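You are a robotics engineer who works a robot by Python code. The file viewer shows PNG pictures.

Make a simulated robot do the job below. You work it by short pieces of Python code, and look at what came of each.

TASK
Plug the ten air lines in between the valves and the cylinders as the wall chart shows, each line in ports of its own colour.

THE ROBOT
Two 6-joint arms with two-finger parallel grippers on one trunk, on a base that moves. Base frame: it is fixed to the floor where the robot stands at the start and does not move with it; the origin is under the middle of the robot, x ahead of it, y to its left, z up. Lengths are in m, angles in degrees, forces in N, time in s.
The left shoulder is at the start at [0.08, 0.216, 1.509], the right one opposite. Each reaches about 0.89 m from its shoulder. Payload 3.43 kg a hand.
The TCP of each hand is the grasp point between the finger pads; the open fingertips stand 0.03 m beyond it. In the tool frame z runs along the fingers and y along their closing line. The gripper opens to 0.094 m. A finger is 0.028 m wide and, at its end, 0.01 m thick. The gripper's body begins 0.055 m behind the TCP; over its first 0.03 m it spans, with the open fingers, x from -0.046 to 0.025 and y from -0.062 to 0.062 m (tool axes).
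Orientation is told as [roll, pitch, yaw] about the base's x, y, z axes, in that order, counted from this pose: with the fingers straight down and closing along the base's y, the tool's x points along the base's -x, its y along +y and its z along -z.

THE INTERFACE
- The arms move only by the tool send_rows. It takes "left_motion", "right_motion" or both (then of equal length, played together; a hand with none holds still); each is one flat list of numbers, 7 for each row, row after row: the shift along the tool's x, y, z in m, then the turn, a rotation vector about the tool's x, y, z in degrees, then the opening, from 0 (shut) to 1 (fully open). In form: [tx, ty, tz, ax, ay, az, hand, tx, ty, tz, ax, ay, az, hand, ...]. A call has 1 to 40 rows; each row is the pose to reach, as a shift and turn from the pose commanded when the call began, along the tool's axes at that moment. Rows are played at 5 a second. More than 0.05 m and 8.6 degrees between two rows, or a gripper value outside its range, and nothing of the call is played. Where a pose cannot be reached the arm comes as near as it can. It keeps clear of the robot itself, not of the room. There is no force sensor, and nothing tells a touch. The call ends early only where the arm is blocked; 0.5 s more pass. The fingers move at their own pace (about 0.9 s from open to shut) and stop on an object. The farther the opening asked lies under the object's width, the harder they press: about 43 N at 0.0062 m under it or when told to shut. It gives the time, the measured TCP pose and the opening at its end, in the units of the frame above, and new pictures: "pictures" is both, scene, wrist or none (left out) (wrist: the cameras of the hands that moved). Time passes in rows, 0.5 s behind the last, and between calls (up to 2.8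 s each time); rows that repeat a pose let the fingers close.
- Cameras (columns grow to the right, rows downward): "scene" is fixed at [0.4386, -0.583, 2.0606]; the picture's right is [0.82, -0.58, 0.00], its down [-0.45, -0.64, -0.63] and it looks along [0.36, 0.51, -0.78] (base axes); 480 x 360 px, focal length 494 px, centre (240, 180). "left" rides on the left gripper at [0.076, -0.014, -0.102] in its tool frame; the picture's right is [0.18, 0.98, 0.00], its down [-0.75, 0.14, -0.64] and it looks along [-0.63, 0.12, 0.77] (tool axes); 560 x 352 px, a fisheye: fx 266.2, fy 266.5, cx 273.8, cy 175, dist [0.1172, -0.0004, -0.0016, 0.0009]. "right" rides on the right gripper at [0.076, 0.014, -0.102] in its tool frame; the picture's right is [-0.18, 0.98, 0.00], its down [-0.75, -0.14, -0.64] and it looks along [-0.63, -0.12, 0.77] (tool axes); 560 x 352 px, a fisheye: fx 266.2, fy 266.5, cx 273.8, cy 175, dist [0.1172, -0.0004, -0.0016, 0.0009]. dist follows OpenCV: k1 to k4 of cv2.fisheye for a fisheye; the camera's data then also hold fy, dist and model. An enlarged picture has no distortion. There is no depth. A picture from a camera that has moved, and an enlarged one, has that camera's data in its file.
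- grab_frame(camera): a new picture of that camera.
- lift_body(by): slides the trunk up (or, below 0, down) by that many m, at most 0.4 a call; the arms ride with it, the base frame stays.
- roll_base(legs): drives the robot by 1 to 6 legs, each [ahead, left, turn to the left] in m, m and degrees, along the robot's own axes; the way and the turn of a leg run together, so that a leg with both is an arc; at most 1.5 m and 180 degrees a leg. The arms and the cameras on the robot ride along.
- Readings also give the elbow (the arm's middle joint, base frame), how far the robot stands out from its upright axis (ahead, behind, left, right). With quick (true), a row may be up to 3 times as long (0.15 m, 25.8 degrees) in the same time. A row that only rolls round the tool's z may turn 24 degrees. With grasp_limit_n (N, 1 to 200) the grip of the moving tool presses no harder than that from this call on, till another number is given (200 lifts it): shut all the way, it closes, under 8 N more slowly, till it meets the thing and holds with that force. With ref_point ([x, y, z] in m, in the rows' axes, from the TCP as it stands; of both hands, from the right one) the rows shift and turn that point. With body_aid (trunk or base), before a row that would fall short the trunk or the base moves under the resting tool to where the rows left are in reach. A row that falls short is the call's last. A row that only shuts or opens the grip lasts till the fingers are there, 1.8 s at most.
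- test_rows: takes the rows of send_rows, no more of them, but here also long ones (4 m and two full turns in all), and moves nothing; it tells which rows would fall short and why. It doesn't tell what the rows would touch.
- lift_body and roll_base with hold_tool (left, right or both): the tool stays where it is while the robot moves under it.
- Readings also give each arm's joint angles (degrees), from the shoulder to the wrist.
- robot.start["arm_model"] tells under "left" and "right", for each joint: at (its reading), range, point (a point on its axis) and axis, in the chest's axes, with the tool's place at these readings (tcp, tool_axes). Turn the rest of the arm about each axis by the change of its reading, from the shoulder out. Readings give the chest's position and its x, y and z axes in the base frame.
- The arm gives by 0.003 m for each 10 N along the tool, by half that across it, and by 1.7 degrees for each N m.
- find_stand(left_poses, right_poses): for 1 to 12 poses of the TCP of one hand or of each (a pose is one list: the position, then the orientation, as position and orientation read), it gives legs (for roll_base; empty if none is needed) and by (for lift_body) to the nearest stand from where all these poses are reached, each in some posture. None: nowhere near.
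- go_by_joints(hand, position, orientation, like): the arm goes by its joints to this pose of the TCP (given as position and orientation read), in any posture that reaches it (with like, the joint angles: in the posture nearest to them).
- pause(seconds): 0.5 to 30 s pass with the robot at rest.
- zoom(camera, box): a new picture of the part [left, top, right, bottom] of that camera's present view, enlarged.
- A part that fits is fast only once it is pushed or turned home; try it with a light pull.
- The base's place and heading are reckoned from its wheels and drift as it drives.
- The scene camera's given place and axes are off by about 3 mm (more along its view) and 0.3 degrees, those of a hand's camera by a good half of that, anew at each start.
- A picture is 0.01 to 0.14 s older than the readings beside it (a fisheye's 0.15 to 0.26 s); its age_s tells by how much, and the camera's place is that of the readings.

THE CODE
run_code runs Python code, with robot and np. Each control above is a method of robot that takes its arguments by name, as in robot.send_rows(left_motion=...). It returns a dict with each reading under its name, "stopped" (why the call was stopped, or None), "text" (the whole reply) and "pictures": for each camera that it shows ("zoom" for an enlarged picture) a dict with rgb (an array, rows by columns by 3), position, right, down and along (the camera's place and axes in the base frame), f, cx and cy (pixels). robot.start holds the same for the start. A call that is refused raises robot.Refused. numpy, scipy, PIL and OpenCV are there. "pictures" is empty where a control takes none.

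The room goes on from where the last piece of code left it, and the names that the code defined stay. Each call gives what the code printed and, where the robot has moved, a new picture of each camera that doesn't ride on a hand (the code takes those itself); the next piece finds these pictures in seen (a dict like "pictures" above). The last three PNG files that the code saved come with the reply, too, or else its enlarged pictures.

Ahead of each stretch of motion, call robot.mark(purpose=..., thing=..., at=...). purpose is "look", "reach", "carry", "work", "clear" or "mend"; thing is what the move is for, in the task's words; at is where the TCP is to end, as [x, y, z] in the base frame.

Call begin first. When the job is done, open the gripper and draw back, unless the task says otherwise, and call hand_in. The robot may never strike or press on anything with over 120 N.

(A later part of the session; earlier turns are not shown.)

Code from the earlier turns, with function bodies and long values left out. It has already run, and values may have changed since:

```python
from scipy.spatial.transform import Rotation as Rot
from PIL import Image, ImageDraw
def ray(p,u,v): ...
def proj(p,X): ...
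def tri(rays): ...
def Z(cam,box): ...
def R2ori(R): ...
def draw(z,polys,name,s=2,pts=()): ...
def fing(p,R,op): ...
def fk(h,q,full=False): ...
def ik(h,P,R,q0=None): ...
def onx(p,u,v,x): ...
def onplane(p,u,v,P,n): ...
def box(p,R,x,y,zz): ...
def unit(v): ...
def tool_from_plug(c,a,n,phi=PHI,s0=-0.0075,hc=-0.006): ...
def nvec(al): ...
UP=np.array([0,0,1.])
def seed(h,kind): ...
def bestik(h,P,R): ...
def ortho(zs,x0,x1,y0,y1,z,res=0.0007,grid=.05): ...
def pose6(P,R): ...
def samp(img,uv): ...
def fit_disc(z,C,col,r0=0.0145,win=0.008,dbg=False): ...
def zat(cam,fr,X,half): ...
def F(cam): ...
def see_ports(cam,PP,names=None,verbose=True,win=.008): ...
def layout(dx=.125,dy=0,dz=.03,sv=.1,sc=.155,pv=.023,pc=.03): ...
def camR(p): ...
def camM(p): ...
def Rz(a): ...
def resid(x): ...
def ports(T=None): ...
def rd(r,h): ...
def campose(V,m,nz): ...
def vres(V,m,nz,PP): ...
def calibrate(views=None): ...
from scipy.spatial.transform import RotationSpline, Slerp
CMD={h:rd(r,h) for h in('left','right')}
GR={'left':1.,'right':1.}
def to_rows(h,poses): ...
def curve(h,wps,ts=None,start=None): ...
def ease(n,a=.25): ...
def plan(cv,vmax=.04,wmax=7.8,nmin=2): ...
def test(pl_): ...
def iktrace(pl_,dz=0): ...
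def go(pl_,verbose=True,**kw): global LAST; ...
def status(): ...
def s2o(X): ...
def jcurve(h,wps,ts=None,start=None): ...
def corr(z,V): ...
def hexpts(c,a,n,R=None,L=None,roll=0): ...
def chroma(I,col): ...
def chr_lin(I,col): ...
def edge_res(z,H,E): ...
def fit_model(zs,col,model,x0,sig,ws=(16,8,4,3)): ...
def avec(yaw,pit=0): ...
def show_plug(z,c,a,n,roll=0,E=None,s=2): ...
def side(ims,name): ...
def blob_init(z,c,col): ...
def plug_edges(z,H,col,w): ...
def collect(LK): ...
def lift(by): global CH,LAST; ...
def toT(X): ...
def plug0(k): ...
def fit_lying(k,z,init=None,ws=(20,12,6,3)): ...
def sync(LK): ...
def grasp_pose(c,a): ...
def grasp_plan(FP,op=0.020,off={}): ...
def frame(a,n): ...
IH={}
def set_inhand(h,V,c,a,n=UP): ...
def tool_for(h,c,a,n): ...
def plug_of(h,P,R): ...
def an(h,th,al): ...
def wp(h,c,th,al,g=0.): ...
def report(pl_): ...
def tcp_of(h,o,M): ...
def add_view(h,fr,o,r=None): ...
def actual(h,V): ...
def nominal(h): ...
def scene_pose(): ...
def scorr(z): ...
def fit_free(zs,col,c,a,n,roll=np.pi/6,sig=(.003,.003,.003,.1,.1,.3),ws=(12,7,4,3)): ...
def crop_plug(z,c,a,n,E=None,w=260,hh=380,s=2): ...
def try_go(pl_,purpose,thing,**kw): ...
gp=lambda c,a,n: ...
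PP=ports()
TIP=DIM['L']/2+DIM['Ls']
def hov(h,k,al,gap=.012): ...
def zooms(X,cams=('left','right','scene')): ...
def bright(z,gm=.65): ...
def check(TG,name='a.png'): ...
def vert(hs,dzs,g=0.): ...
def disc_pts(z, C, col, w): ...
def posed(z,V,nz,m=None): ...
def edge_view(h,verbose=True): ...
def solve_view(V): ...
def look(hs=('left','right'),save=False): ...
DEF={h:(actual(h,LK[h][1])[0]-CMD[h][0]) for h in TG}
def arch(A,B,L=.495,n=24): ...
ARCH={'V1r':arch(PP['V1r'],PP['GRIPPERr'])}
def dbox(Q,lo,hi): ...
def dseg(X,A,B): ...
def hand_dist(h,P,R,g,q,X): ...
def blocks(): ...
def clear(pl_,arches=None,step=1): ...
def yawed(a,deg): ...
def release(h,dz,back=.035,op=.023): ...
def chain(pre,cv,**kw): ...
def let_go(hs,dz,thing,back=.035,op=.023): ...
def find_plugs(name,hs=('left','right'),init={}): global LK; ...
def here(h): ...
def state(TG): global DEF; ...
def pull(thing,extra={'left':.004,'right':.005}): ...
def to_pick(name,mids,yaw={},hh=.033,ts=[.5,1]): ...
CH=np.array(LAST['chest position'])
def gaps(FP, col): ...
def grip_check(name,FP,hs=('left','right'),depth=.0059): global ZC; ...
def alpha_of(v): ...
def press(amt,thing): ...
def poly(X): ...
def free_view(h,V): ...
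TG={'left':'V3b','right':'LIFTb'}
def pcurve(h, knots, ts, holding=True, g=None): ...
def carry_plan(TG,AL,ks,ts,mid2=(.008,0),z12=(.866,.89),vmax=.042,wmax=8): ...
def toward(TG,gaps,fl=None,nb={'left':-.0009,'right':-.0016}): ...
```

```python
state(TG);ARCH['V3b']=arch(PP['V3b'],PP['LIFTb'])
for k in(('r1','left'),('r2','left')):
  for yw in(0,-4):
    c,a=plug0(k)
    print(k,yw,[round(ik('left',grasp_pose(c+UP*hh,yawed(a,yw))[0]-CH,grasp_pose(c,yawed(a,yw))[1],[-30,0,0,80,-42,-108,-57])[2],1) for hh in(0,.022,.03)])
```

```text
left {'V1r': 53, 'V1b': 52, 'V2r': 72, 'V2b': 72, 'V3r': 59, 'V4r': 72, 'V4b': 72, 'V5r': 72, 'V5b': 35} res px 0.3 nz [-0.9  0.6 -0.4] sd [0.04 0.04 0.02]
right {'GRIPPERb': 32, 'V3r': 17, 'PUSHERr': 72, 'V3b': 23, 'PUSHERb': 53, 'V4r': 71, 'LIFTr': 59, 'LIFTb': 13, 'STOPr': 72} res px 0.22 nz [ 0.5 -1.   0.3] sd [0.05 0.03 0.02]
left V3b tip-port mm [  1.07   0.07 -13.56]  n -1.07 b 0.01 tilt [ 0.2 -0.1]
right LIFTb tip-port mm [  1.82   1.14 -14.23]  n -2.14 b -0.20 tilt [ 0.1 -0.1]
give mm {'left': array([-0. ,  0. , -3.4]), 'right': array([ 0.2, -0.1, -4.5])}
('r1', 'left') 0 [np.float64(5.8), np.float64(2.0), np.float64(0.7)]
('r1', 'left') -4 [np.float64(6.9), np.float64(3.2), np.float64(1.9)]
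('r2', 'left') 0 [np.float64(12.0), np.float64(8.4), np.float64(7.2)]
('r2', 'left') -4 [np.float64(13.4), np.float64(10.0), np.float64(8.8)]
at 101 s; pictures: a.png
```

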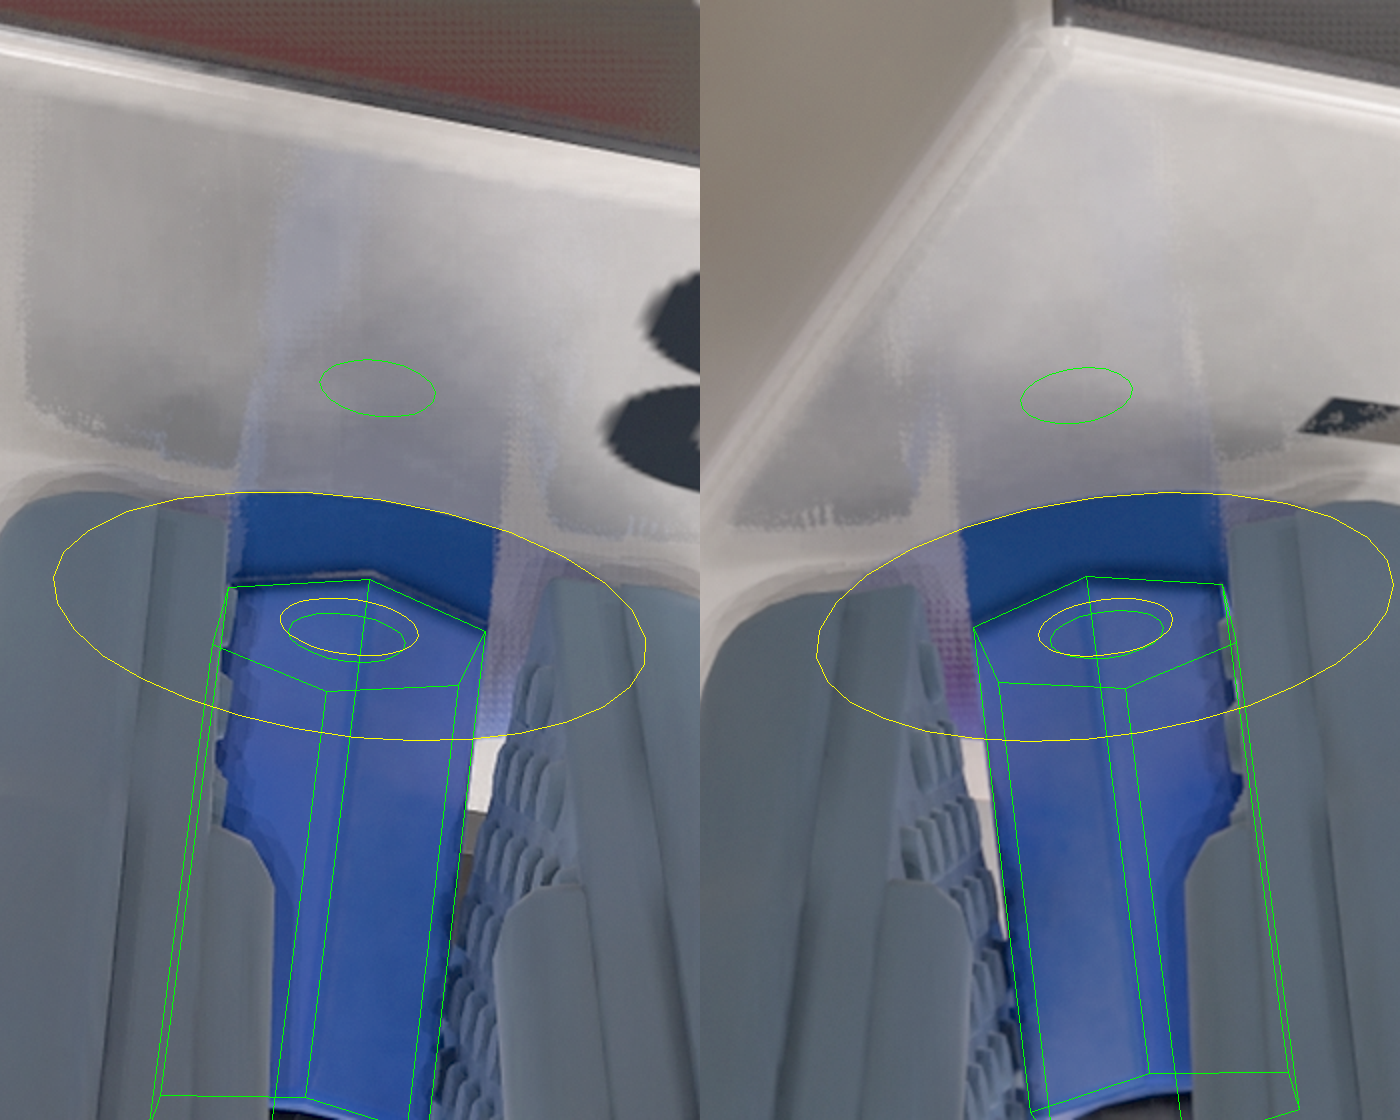

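```python
r=let_go(TG,{h:DEF[h][2] for h in TG},'blue air line')
```

```text
at 103 s; pictures: scene
```

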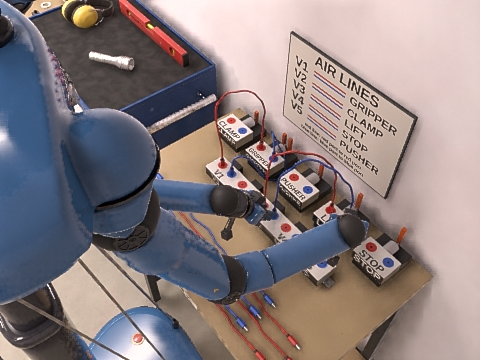

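```python
LK=look()
def seated(items,name='a.png'):
    ims=[];PP=ports()
    for h,k in items:
        fr,V=LK[h];c=PP[k]+UP*.013;z=zat(h,fr,c,46)
        if z is None: continue
        z=corr(z,V);best=None
        for r0 in(0,20,40):
            mod=lambda x:hexpts(c+UP*x[0]+np.r_[x[2],x[3],0],-UP+np.r_[x[4],x[5],0],nvec(0),roll=x[1])
            x,Es,e=fit_model([z],k[-1],mod,[0,np.radians(r0),0,0,0,0],[.002,.3,1e-4,1e-4,.01,.01],ws=(12,6,3))
            if best is None or e/len(Es[0]+[0])<best[0]: best=(e/len(Es[0]+[0]),x,Es,e)
        _,x,Es,e=best;print(h,k,'shoulder gap mm %.2f'%(x[0]*1e3),'res %.2f'%e,len(Es[0]))
        im=Image.fromarray(bright(z)['rgb']).resize((1120,1120),Image.BICUBIC);u,v=proj(z,c)*2;ims.append(im.crop((u-190,v-380,u+190,v+330)).rotate(180))
    side(ims,name)
seated([('left','V3b'),('left','V3r'),('right','LIFTb'),('right','LIFTr')])
```

```text
left {'V1r': 60, 'V1b': 42, 'V2r': 72, 'GRIPPERr': 14, 'V2b': 72, 'GRIPPERb': 13, 'V3r': 59, 'PUSHERr': 14, 'V3b': 60, 'V4r': 72, 'LIFTr': 58, 'V4b': 72, 'LIFTb': 30, 'V5r': 72, 'V5b': 72} res px 0.33 nz [-2.4  0.6  0.8] sd [0.03 0.03 0.02]
right {'V2r': 20, 'V3r': 28, 'PUSHERr': 72, 'V3b': 51, 'PUSHERb': 72, 'V4r': 72, 'LIFTr': 60, 'LIFTb': 60, 'STOPr': 72, 'STOPb': 72} res px 0.25 nz [-1.7  0.4  0.5] sd [0.04 0.03 0.02]
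left V3b shoulder gap mm 0.26 res 0.05 72
left V3r shoulder gap mm 0.02 res 0.10 73
right LIFTb shoulder gap mm 0.23 res 0.04 38
right LIFTr shoulder gap mm 0.12 res 0.11 35
at 103 s; pictures: a.png
```

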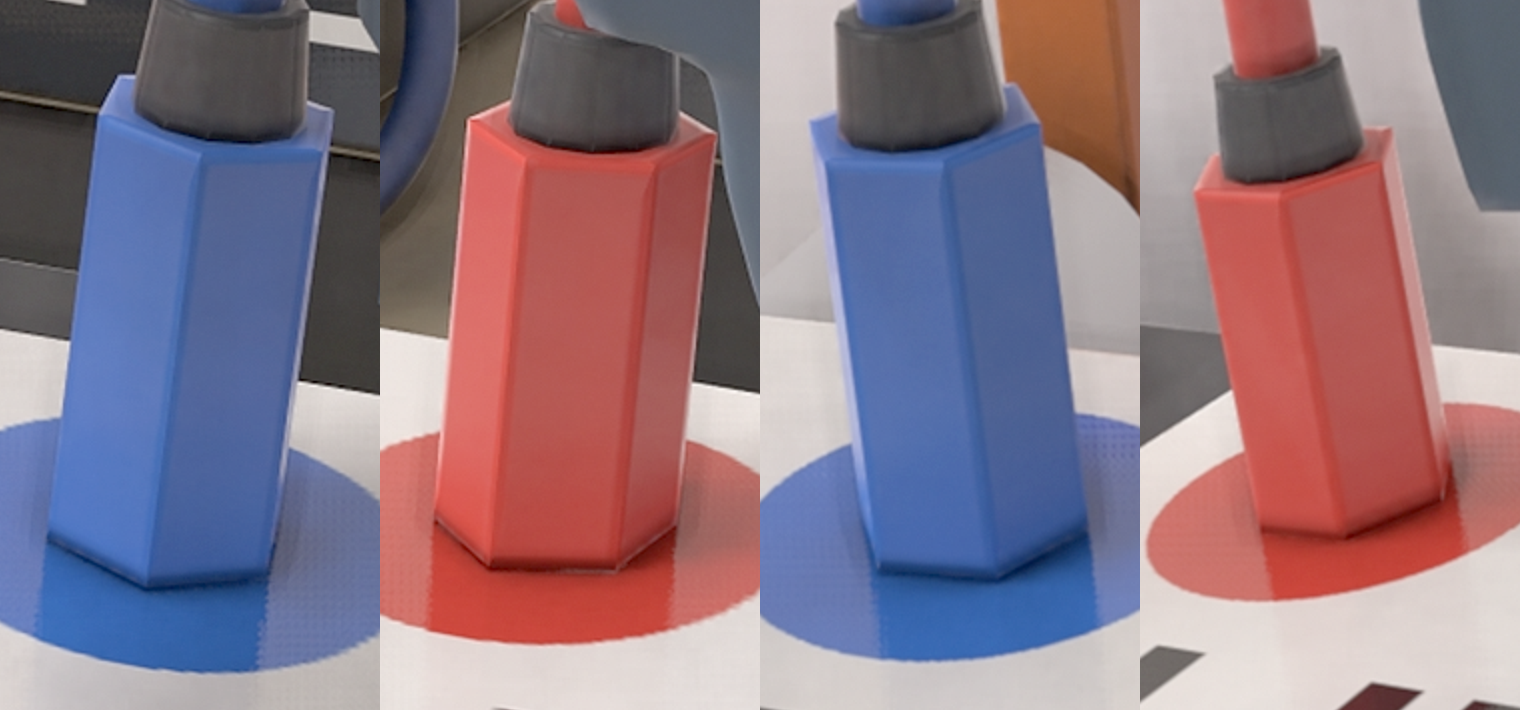

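```python
sync(LK)
def to_pick(name,mids,yaw={},hh={'left':.03,'right':.03},ts=[.5,1]):
    cv={}
    for h in('left','right'):
        c,a=plug0((name,h));cv[h]=pcurve(h,list(mids[h])+[(c+UP*hh[h],0,alpha_of(yawed(a,yaw.get(h,0))))],ts,holding=False)
    return plan(cv,vmax=.045,wmax=8.2)
pl_=to_pick('r1',{'left':[((.80,.15,.90),48,55)],'right':[((.92,-.25,.945),50,-66)]},yaw={'left':-3},hh={'left':.022,'right':.03});clear(pl_)
r=try_go(pl_,'reach','third red air line (both plugs)')
```

```text
left limit [56, 56, 55, 54, 51, 47, 42, 36, 30, 25, 20, 16, 13, 10, 8, 7, 5, 4, 4, 3, 3, 3, 3] 
  lines  20fi 24fi . . . . . . . . . . . . . . . . . . . . .  
  blocks 29fi 28fi 29fi . . . . . . . . . . . . . . . . . . . . 
right limit [53, 51, 48, 43, 39, 33, 28, 24, 20, 17, 15, 13, 13, 14, 16, 19, 23, 27, 30, 32, 33, 34, 34] 
  lines  20fi 26fi . . . . . . . . . . . . . . . . . . . . .  
  blocks 29fi 29fi . . . . . . . . . . . . . . . . . . . . . 
left [0.7285 0.1866 0.8906] err mm [ 0.5 -1.2 -1.3] deg [ 0.2  -0.19  0.17] open 0.0235 [-47.9, -2.5, 0.0, 76.9, -33.6, -112.3, -43.8]
right [ 0.7675 -0.3057  0.8975] err mm [ 2.1  1.9 -2.4] deg [ 0.22 -0.31  0.08] open 0.0234 [-3.7, -14.7, 0.0, 89.9, -50.7, -80.7, -78.1]
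chest [0.4381, 0.0502, 1.5073] t 108.3
at 108 s; pictures: scene
```

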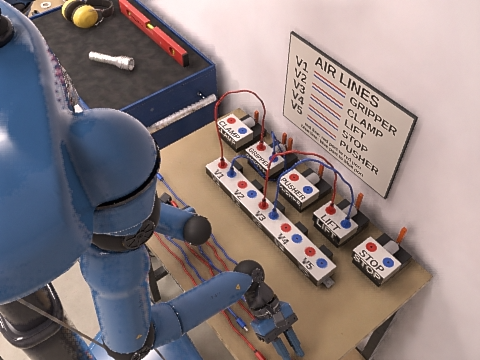

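```python
FP=find_plugs('r1');gaps(FP,'r')
fq=corr(Z('left',[170,40,370,240]),LK['left'][1]);c,a=FP['left'];b=np.cross(a,UP)
draw(fq,[[c+b*t+a*s-UP*.003 for s in(-.03,.06)] for t in(-.03,-.025,-.02,.02,.025,.03)],'c.png')
```

```text
left {'V1r': 61, 'V1b': 60, 'V2r': 72, 'V2b': 72} res px 0.29 nz [-0.3  0.3  2.1] sd [0.13 0.36 0.31]
right {} res px None nz [0. 0. 0.] sd None
left actual-cmd [ 1.7 -1.6  0.8]
('r1', 'left') [0.7284 0.2064 0.8472] moved [ 0.5 -1.7] yaw 94.2 roll 31.0 res 0.05 76
right actual-cmd [ 0.7  0.5 -1.1]
('r1', 'right') [ 0.7642 -0.3257  0.8472] moved [-2.4  2.2] yaw -86.0 roll 30.0 res 0.07 70
left [(-0.02, []), (-0.007, []), (0.005, []), (0.02, [np.float64(-26.2)])]
right [(-0.02, []), (-0.007, []), (0.005, []), (0.02, [])]
at 108 s; pictures: a.png, b.png, c.png
```

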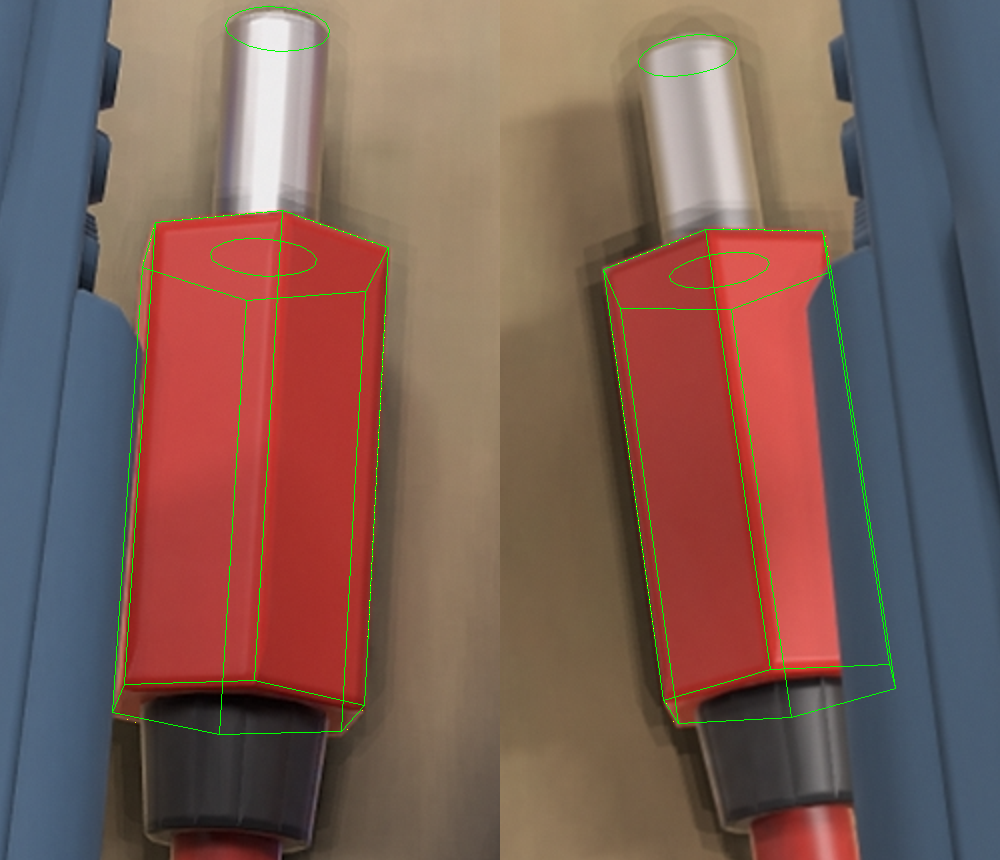

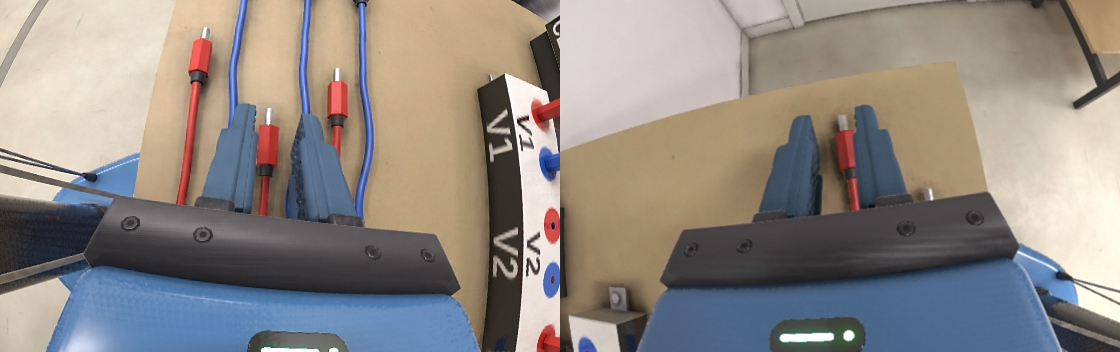

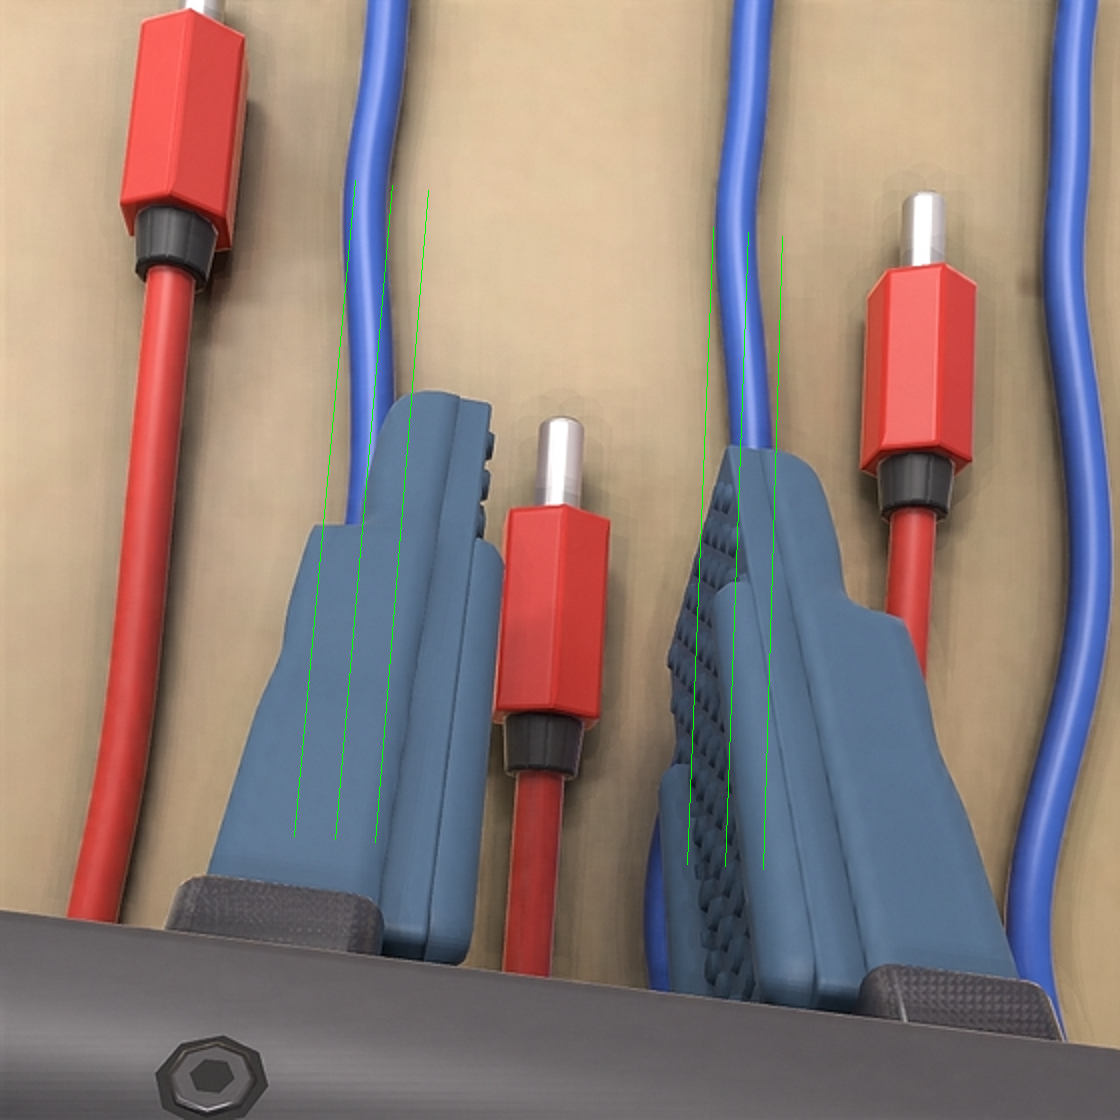

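```python
def sync_pick():
    for h in LK:
        P,R=actual(h,LK[h][1]);P[2]=np.clip(P[2],CMD[h][0][2]-.0004,CMD[h][0][2]+.0008);CMD[h]=(P,R)
def grasp_plan(FP,op={},nudge={}):
    out={}
    for h,(c,a) in FP.items():
        P,R=grasp_pose(c,a);P0_,R0_=CMD[h];H=P0_[2]-P[2];sl=Slerp([0,1],Rot.from_matrix([R0_,R]));ps=[];g=op.get(h,GR[h]*.094)/.094
        b=unit(np.cross(a,UP));b*=np.sign(b[0]);o1,o2=nudge.get(h,(0,0))
        for z,fl,o in((H*.9,.4,o1*.4),(.012+(H-.012)*.5,.85,o1*.85),(.012,1,o1),(.0072,1,o1),(.0062,1,o2),(.002,1,o2),(0,1,o2)) if h in nudge else ((H*.9,.4,0),(H*.7,.85,0),(H*.48,1,0),(H*.28,1,0),(H*.12,1,0),(H*.03,1,0),(0,1,0)):
            p_=P0_+(P-P0_)*fl+b*o;p_[2]=P[2]+z;ps.append((p_,sl(fl).as_matrix(),g))
        out[h]=ps+[(ps[-1][0],R,0.)]
    return out
sync_pick();pl_=grasp_plan(FP,op={'left':.018},nudge={'left':(-.0012,-.004)})
r=try_go(pl_,'reach','third red air line (both plugs)')
```

```text
left [0.724  0.1855 0.8705] err mm [-1.9 -0.4  0.6] deg [ 0.3  -0.04 -0.1 ] open 0.0135 [-47.1, 0.0, 0.0, 69.8, -30.9, -110.2, -38.8]
right [ 0.7623 -0.3049  0.8703] err mm [-0.5  0.6  0.4] deg [-0.59 -0.11  0.08] open 0.0136 [-4.6, -13.4, 0.0, 82.9, -52.2, -77.6, -73.5]
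chest [0.4349, 0.0496, 1.5059] t 110.5
at 111 s; pictures: scene
```

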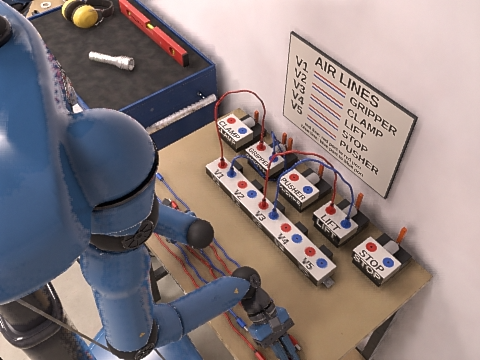

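```python
grip_check('r1',FP)
TG={'left':'V4r','right':'STOPr'};AL={'left':4,'right':-24}
pl_=carry_plan(TG,AL,{'left':[((.81,.125,.917),70,72),((.915,.025,.93),88,34)],'right':[((.89,-.275,.932),70,-86),((1.04,-.245,.962),88,-52)]},mid2=(.02,0),ts=[.11,.3,.55,.79,1])
clear(pl_);report(pl_);test(pl_)
```

```text
left {} res px None nz [0. 0. 0.] sd None
right {} res px None nz [0. 0. 0.] sd None
left actual-cmd [-0.3 -0.   0.4] z 0.8703 reading z 0.8705
('r1', 'left') [0.7237 0.2061 0.8469] moved [-0.5  0.4] yaw 94.5 roll 31.0 res 0.07 69
left in hand [-5.  -0.5 30.6] axis [ 0.6394 -0.0067  0.7688]
   s0 -7.0 depth 5.9
right actual-cmd [-0.3  0.1 -0.3] z 0.8696 reading z 0.8703
('r1', 'right') [ 0.7636 -0.326   0.8462] moved [-0.2 -0.8] yaw -86.9 roll 30.0 res 0.17 78
right in hand [-4.8  0.2 30.8] axis [0.638  0.0157 0.7699]
   s0 -7.3 depth 5.9
left limit [5, 5, 6, 6, 7, 9, 10, 13, 15, 18, 20, 21, 22, 23, 25, 27, 29, 32, 37, 41, 43, 45, 48, 51, 54, 58, 61, 61, 60, 60, 59, 59, 59] 
  lines  . . . . . . . . . . . . . . . . . . . . . . . . . 26fi 24fi 26fi 29fi . . . .  
  blocks . . . . . . . . . . . . . . . . . . . . . . . . . . . . 29fi 26fi 25fi 23fi 23fi 
right limit [38, 38, 38, 39, 39, 39, 38, 37, 34, 31, 27, 23, 20, 17, 14, 13, 12, 11, 12, 15, 18, 23, 29, 33, 38, 43, 47, 51, 54, 56, 57, 58, 59] 
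  lines  . . . . . . . . . . . . . . . . . . . . . . . . . . . . . . . . .  
  blocks . . . . . . . . . . . . . . . . . . . . . . . . . . . . . 27fi 25fi 24fi 23fi 
0 [0.724 0.206 0.847] [ 0.764 -0.326  0.847] sep 0.533 tilt [1, 1] wrists 0.18
2 [0.724 0.205 0.851] [ 0.764 -0.325  0.851] sep 0.532 tilt [4, 4] wrists 0.20
4 [0.724 0.204 0.858] [ 0.764 -0.324  0.858] sep 0.529 tilt [10, 10] wrists 0.23
6 [0.724 0.201 0.867] [ 0.764 -0.321  0.867] sep 0.523 tilt [20, 20] wrists 0.29
8 [0.73  0.195 0.878] [ 0.768 -0.314  0.877] sep 0.511 tilt [31, 31] wrists 0.36
10 [0.742 0.186 0.887] [ 0.779 -0.305  0.887] sep 0.493 tilt [42, 42] wrists 0.44
12 [0.757 0.174 0.897] [ 0.797 -0.297  0.899] sep 0.472 tilt [52, 52] wrists 0.49
14 [0.776 0.156 0.907] [ 0.832 -0.288  0.914] sep 0.447 tilt [60, 60] wrists 0.54
16 [0.8   0.134 0.915] [ 0.874 -0.279  0.927] sep 0.419 tilt [67, 67] wrists 0.56
18 [0.829 0.106 0.921] [ 0.92  -0.269  0.94 ] sep 0.386 tilt [75, 75] wrists 0.58
20 [0.866 0.069 0.926] [ 0.974 -0.259  0.953] sep 0.346 tilt [82, 82] wrists 0.57
22 [0.904 0.034 0.93 ] [ 1.026 -0.248  0.961] sep 0.309 tilt [87, 87] wrists 0.52
24 [0.935 0.01  0.929] [ 1.065 -0.238  0.961] sep 0.282 tilt [89, 89] wrists 0.45
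26 [ 0.959 -0.007  0.923] [ 1.093 -0.23   0.955] sep 0.262 tilt [90, 90] wrists 0.39
28 [ 0.975 -0.017  0.917] [ 1.11  -0.224  0.948] sep 0.249 tilt [90, 90] wrists 0.34
30 [ 0.984 -0.023  0.913] [ 1.119 -0.221  0.943] sep 0.242 tilt [90, 90] wrists 0.32
32 [ 0.987 -0.024  0.911] [ 1.122 -0.22   0.941] sep 0.240 tilt [90, 90] wrists 0.31
every row is in reach
at 111 s; pictures: scene, a.png, b.png
```

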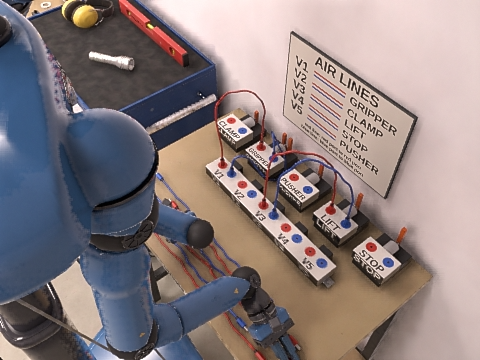

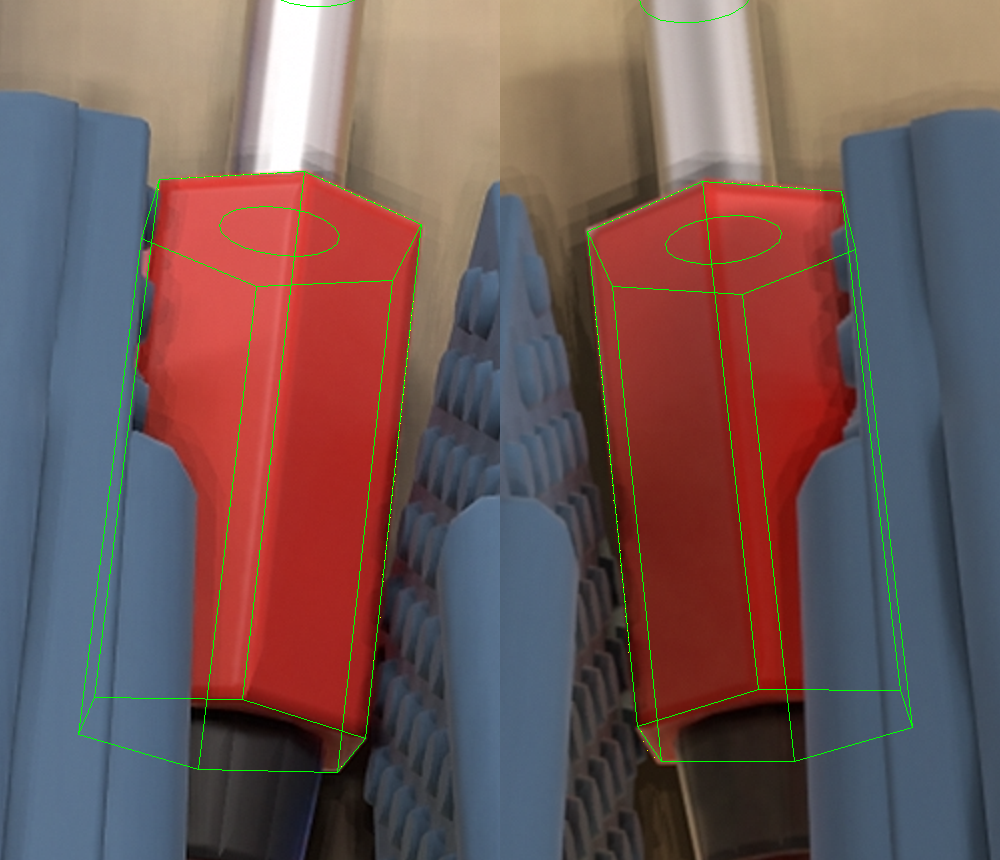

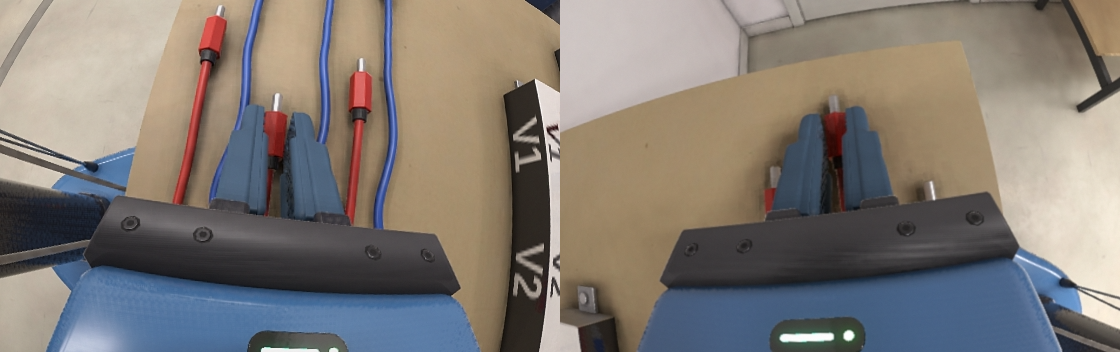

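```python
r=try_go(pl_,'carry','red air line to V4 and STOP')
```

```text
left [ 0.9616 -0.0217  0.9308] err mm [-1.5  1.7 -0.9] deg [-0.15  0.15 -0.1 ] open 0.0134 [-42.3, 12.2, 0.0, 71.5, -30.8, -55.9, 52.5]
right [ 1.1027 -0.2289  0.9597] err mm [ 1.5  1.3 -2.3] deg [-0.04 -0.31  0.12] open 0.0135 [14.4, 21.8, 0.0, 62.9, 29.9, -56.1, -52.5]
chest [0.4373, 0.0502, 1.5046] t 117.6
at 118 s; pictures: scene
```

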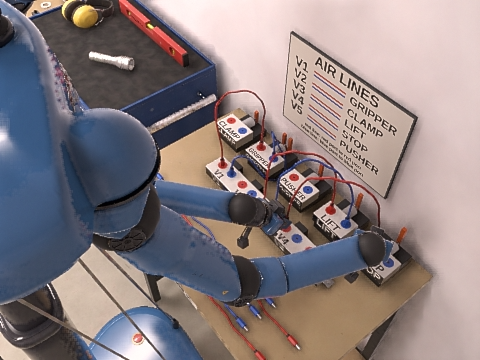

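```python
def cross(name='c.png'):
    ims=[]
    for h,o in(('right','left'),('left','right')):
        c,a,n=plug_of(h,*actual(h,LK[h][1]));zs=zooms(c+a*.02,(o,))
        if not zs: continue
        z=zs[0];im=show_plug(z,c,a,n,np.pi/6,s=4);u,v=proj(z,c+a*.02)*4;ims.append(im.crop((u-300,v-300,u+300,v+300)))
        print(h,'px per mm along n',((proj(z,c+a*TIP+n*.001)-proj(z,c+a*TIP))*4).round(1))
    if ims: side(ims,name)
state(TG);side([Image.fromarray(LK[h][0]['rgb']) for h in LK],'b.png');cross()
```

```text
left {'V1b': 14, 'V2r': 72, 'GRIPPERr': 32, 'V2b': 72, 'GRIPPERb': 16, 'V3r': 60, 'PUSHERr': 53, 'V3b': 59, 'V4r': 67, 'LIFTr': 23, 'V4b': 72, 'LIFTb': 47, 'V5r': 72, 'STOPr': 26, 'V5b': 72} res px 0.33 nz [-1.4  0.3 -0.3] sd [0.02 0.03 0.02]
right {'PUSHERr': 72, 'PUSHERb': 43, 'LIFTr': 60, 'LIFTb': 60, 'STOPr': 67, 'STOPb': 72} res px 0.18 nz [-0.   0.2  0.3] sd [0.07 0.02 0.04]
left V4r tip-port mm [-0.82  0.35  7.98]  n 0.82 b 0.34 tilt [ 0.  -0.1]
right STOPr tip-port mm [2.27 0.14 6.43]  n -2.08 b -0.91 tilt [ 0.  -0.1]
give mm {'left': array([-1.9,  0.5, -0. ]), 'right': array([ 1.4, -0.2, -1.6])}
right px per mm along n [-17.3  -4.7]
at 118 s; pictures: a.png, b.png, c.png
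```

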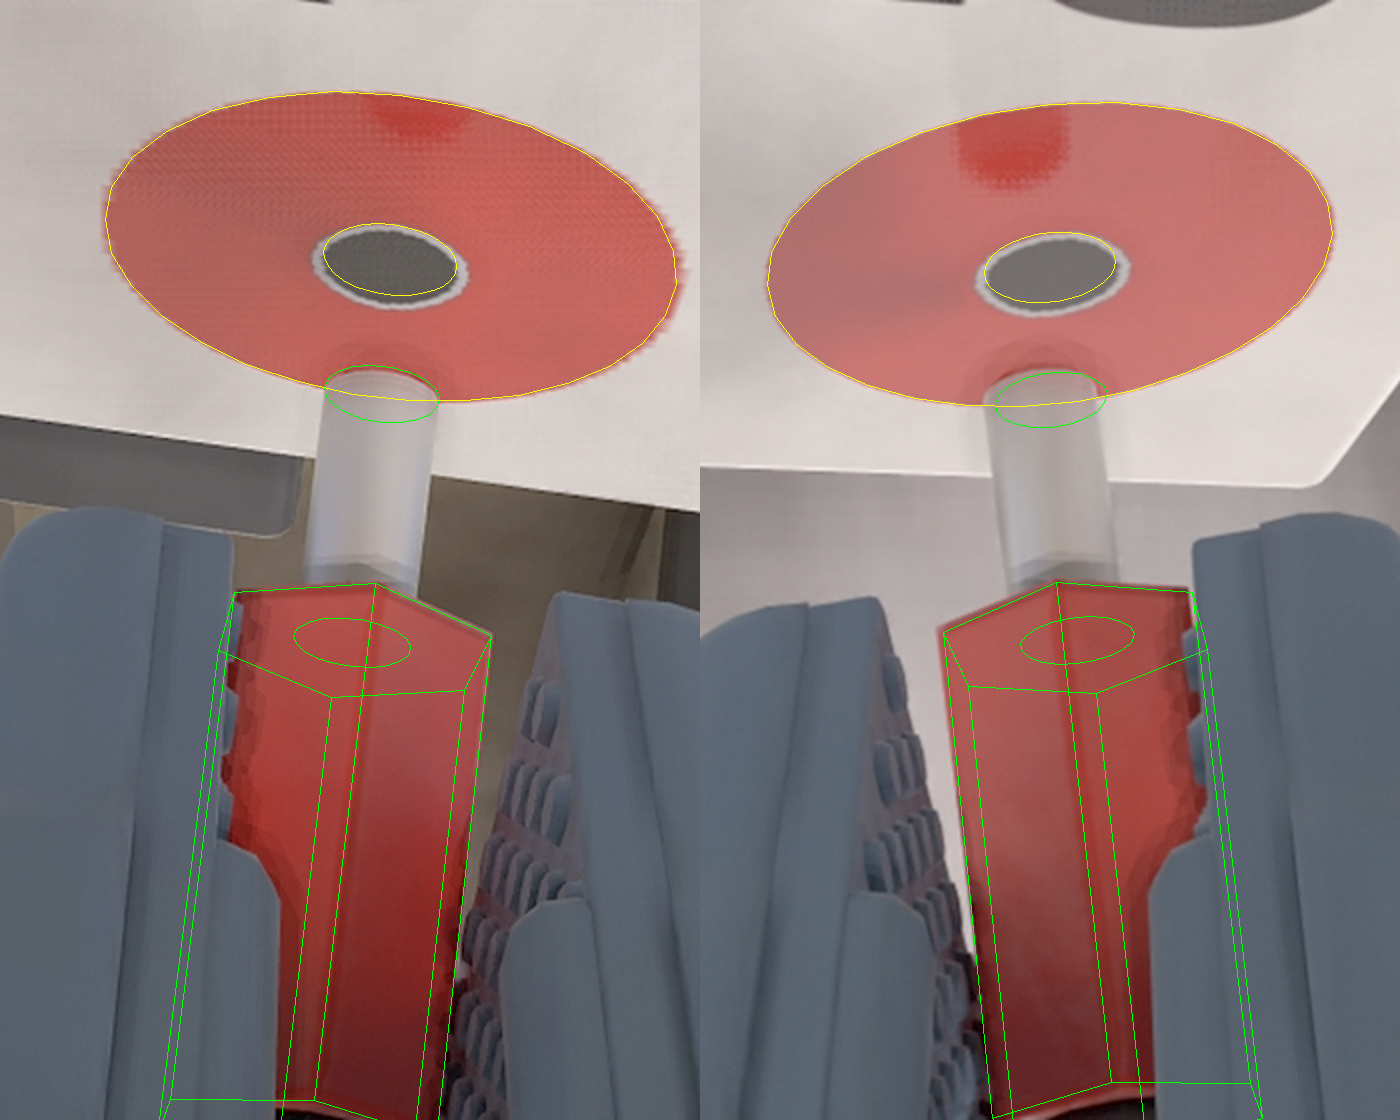

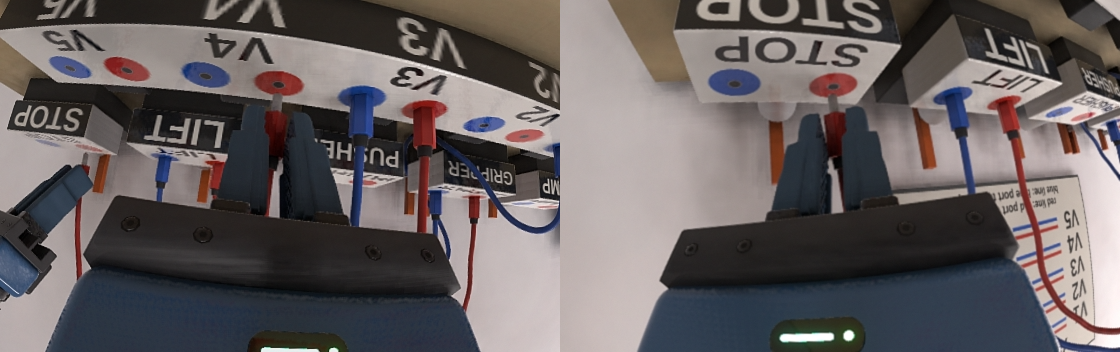

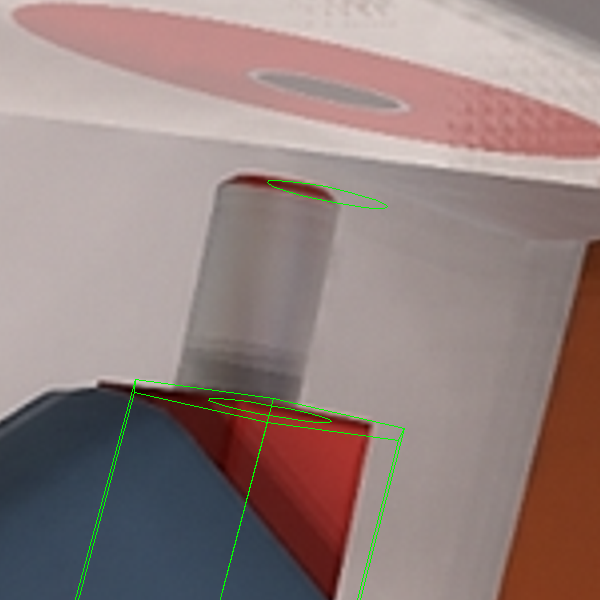

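```python
def fix_tip(h,own,crs):
    # pixel offsets (real - model) of the stem's tip in the own view (2x) and the side view (4x)
    o='left' if h=='right' else 'right';P,R=actual(h,LK[h][1]);c,a,n=plug_of(h,P,R);tip=c+a*TIP
    z1=zooms(c+a*.016,(h,))[0];z2=zooms(c+a*.02,(o,))[0]
    X,e=tri([ray(z1,*(proj(z1,tip)+np.array(own)/2)),ray(z2,*(proj(z2,tip)+np.array(crs)/4))]);d=X-tip
    print(h,'tip off (n,b,a) mm',(frame(a,n).T@d*1e3).round(2),np.round(e,5));d=d-a*(d@a)
    IH[h]=(IH[h][0]+R.T@d,IH[h][1])
fix_tip('right',(-9,-2),(-47,-5))
r=try_go(toward(TG,[.005,.003,.0005,-.002,-.004],fl=[.8],nb={'left':-.0012,'right':0}),'work','red air line into V4 and STOP')
Image.new('RGB',(8,8)).save('a.png')
```

```text
right tip off (n,b,a) mm [ 2.27 -0.29 -0.66] [0.0003 0.0003]
left [ 0.9632 -0.0203  0.9205] err mm [-0.1  3.   0.8] deg [-0.16 -0.25  0.03] open 0.0134 [-42.2, 12.9, 0.0, 68.4, -31.8, -53.8, 53.9]
right [ 1.1025 -0.2285  0.9502] err mm [0.3 0.9 0.2] deg [0.21 0.05 0.09] open 0.0135 [14.4, 22.5, 0.0, 60.2, 30.7, -54.6, -53.5]
chest [0.4368, 0.0504, 1.5047] t 118.9
at 119 s; pictures: scene, a.png
```

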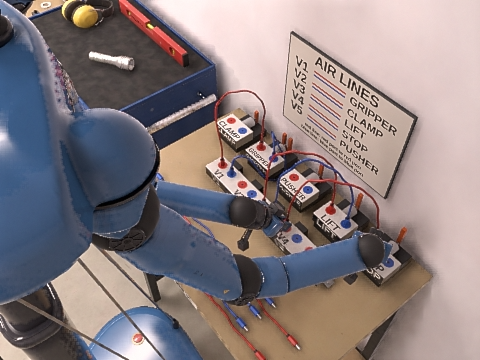

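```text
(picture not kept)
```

```python
state(TG)
```

```text
left {'V1b': 14, 'V2r': 72, 'V2b': 72, 'GRIPPERb': 13, 'V3r': 60, 'PUSHERr': 53, 'V3b': 59, 'V4r': 64, 'LIFTr': 19, 'V4b': 72, 'V5r': 72, 'STOPr': 19, 'V5b': 72} res px 0.4 nz [-1.7 -0.5  0.3] sd [0.03 0.04 0.02]
right {'PUSHERr': 72, 'PUSHERb': 42, 'LIFTr': 60, 'LIFTb': 60, 'STOPr': 66, 'STOPb': 72} res px 0.15 nz [1.  0.9 1.8] sd [0.06 0.02 0.04]
left V4r tip-port mm [ 0.51  0.03 -3.24]  n -0.50 b 0.04 tilt [ 0.1 -0.2]
right STOPr tip-port mm [ 0.06  0.24 -2.11]  n -0.16 b 0.19 tilt [-0.1  0.1]
give mm {'left': array([-0.8,  0.2,  0.7]), 'right': array([0.2, 0.1, 1.9])}
at 119 s; pictures: a.png
```

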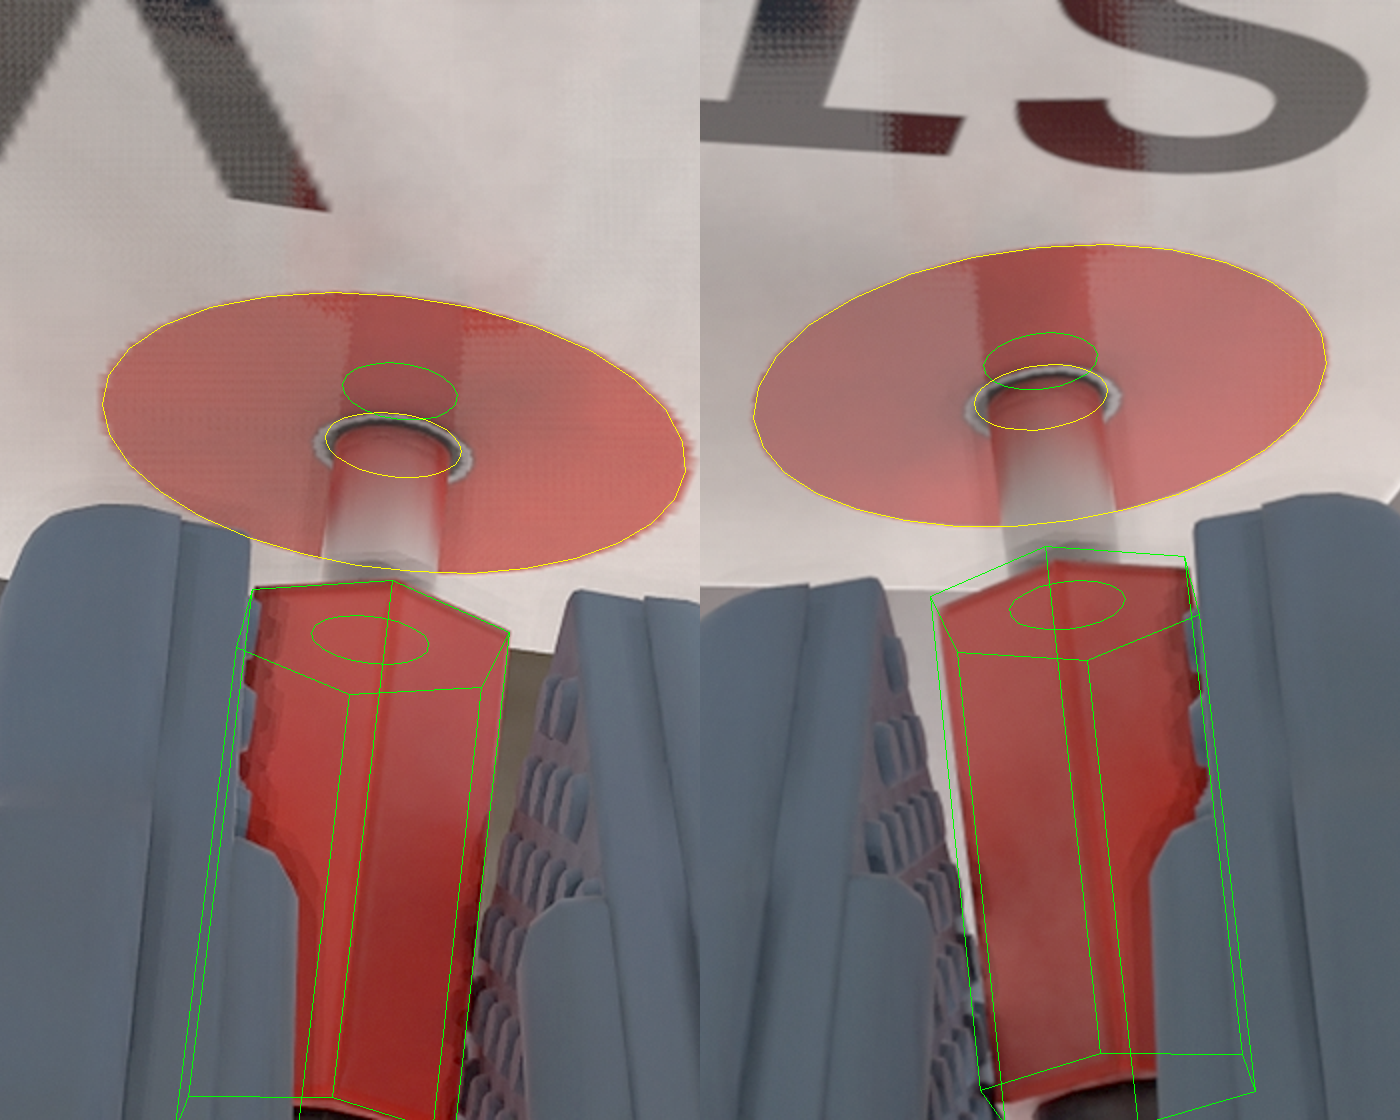

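```python
r=press({'left':.018,'right':.0205},'red air line into V4 and STOP')
```

```text
left [ 0.9626 -0.0224  0.9091] err mm [-0.2  0.8  7.4] deg [-0.25 -1.15  0.06] open 0.0134 [-42.4, 13.9, 0.0, 64.2, -34.1, -50.8, 56.8]
right [ 1.1008 -0.2278  0.9392] err mm [-1.5  1.5  9.7] deg [ 0.5  -1.16 -0.06] open 0.0135 [14.7, 23.5, 0.0, 55.4, 33.3, -51.0, -56.9]
chest [0.4323, 0.0518, 1.5058] t 120.2
at 120 s; pictures: scene
```

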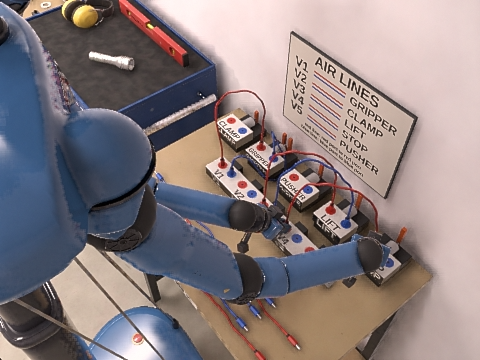

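```python
state(TG)
```

```text
left {'V1b': 24, 'V2r': 72, 'V2b': 70, 'V3r': 60, 'V3b': 53, 'V4b': 68, 'V5r': 72, 'V5b': 72} res px 0.25 nz [-1.5  0.6 -1.1] sd [0.04 0.04 0.02]
right {'PUSHERr': 57, 'PUSHERb': 40, 'LIFTr': 60, 'LIFTb': 43, 'STOPb': 72} res px 0.13 nz [ 1.  -1.5 -0.8] sd [0.07 0.03 0.04]
left V4r tip-port mm [  0.54  -0.05 -13.64]  n -0.54 b -0.04 tilt [ 0.9 -0.2]
right STOPr tip-port mm [  0.15   0.11 -13.87]  n -0.19 b 0.03 tilt [0.7 0.4]
give mm {'left': array([-0.9, -0. ,  8. ]), 'right': array([-0.5, -0.4, 10.3])}
at 120 s; pictures: a.png
```

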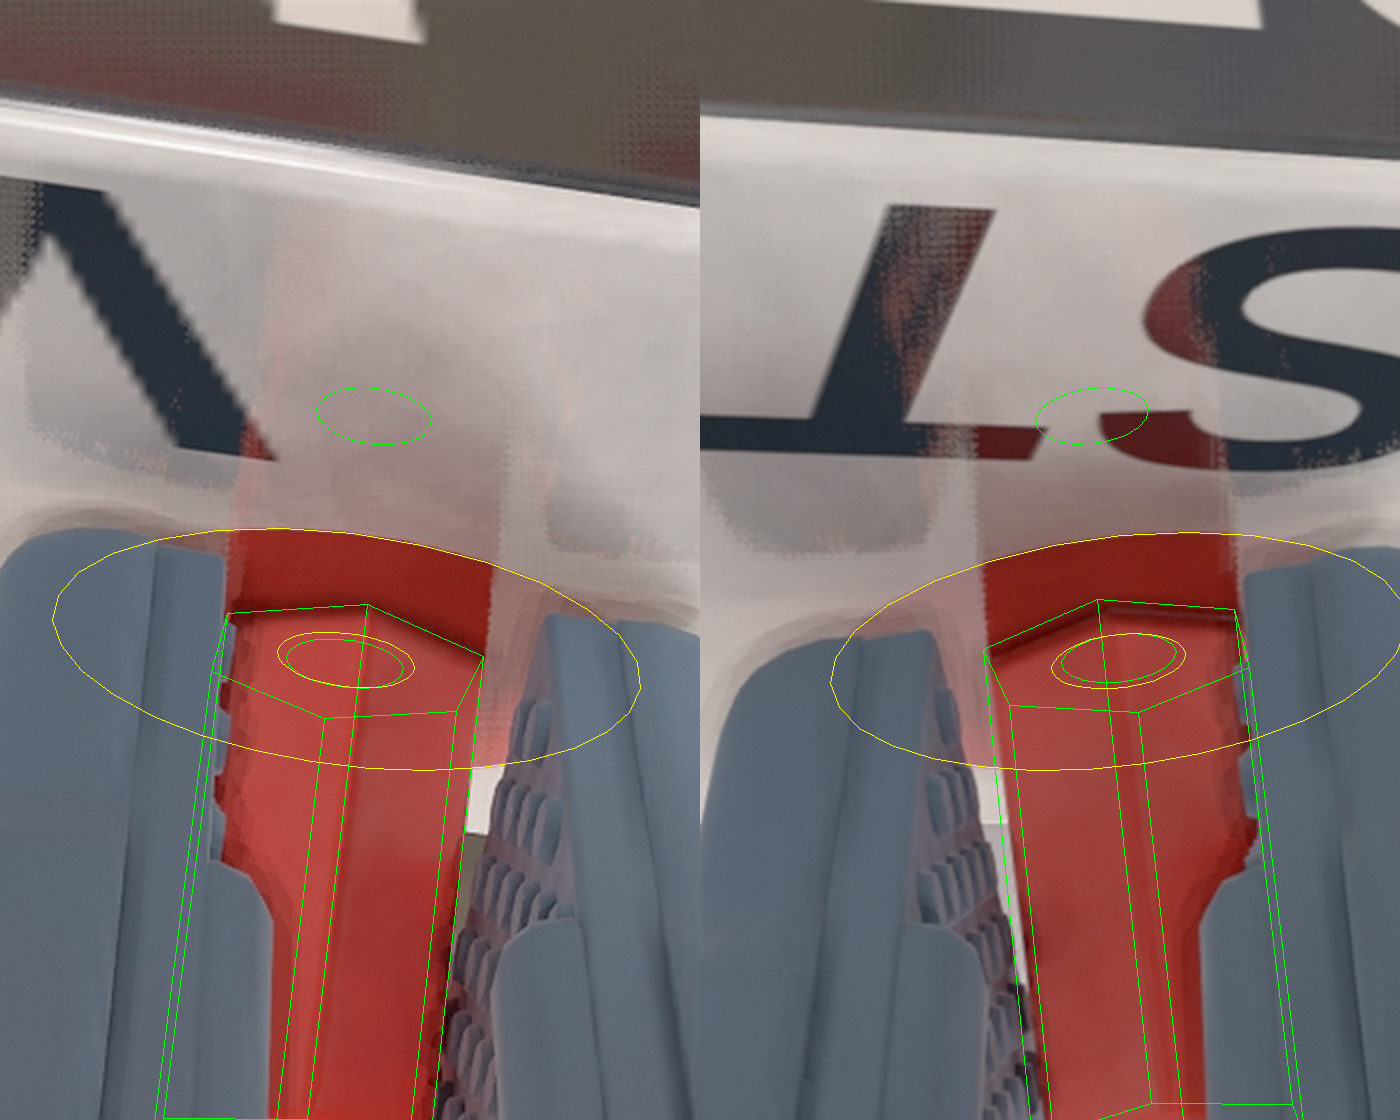

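```python
r=pull('red air line')
```

```text
left [ 0.9629 -0.0229  0.91  ] err mm [ 0.1  0.3 -3.7] deg [-0.07  0.25 -0.1 ] open 0.0134 [-42.2, 13.2, 0.0, 66.5, -32.1, -52.6, 54.7]
right [ 1.1029 -0.2287  0.9408] err mm [ 0.6  0.6 -4.1] deg [0.12 0.56 0.02] open 0.0135 [14.3, 22.9, 0.0, 58.1, 31.1, -53.5, -54.4]
chest [0.4388, 0.0493, 1.506] t 121.0
at 121 s; pictures: scene
```

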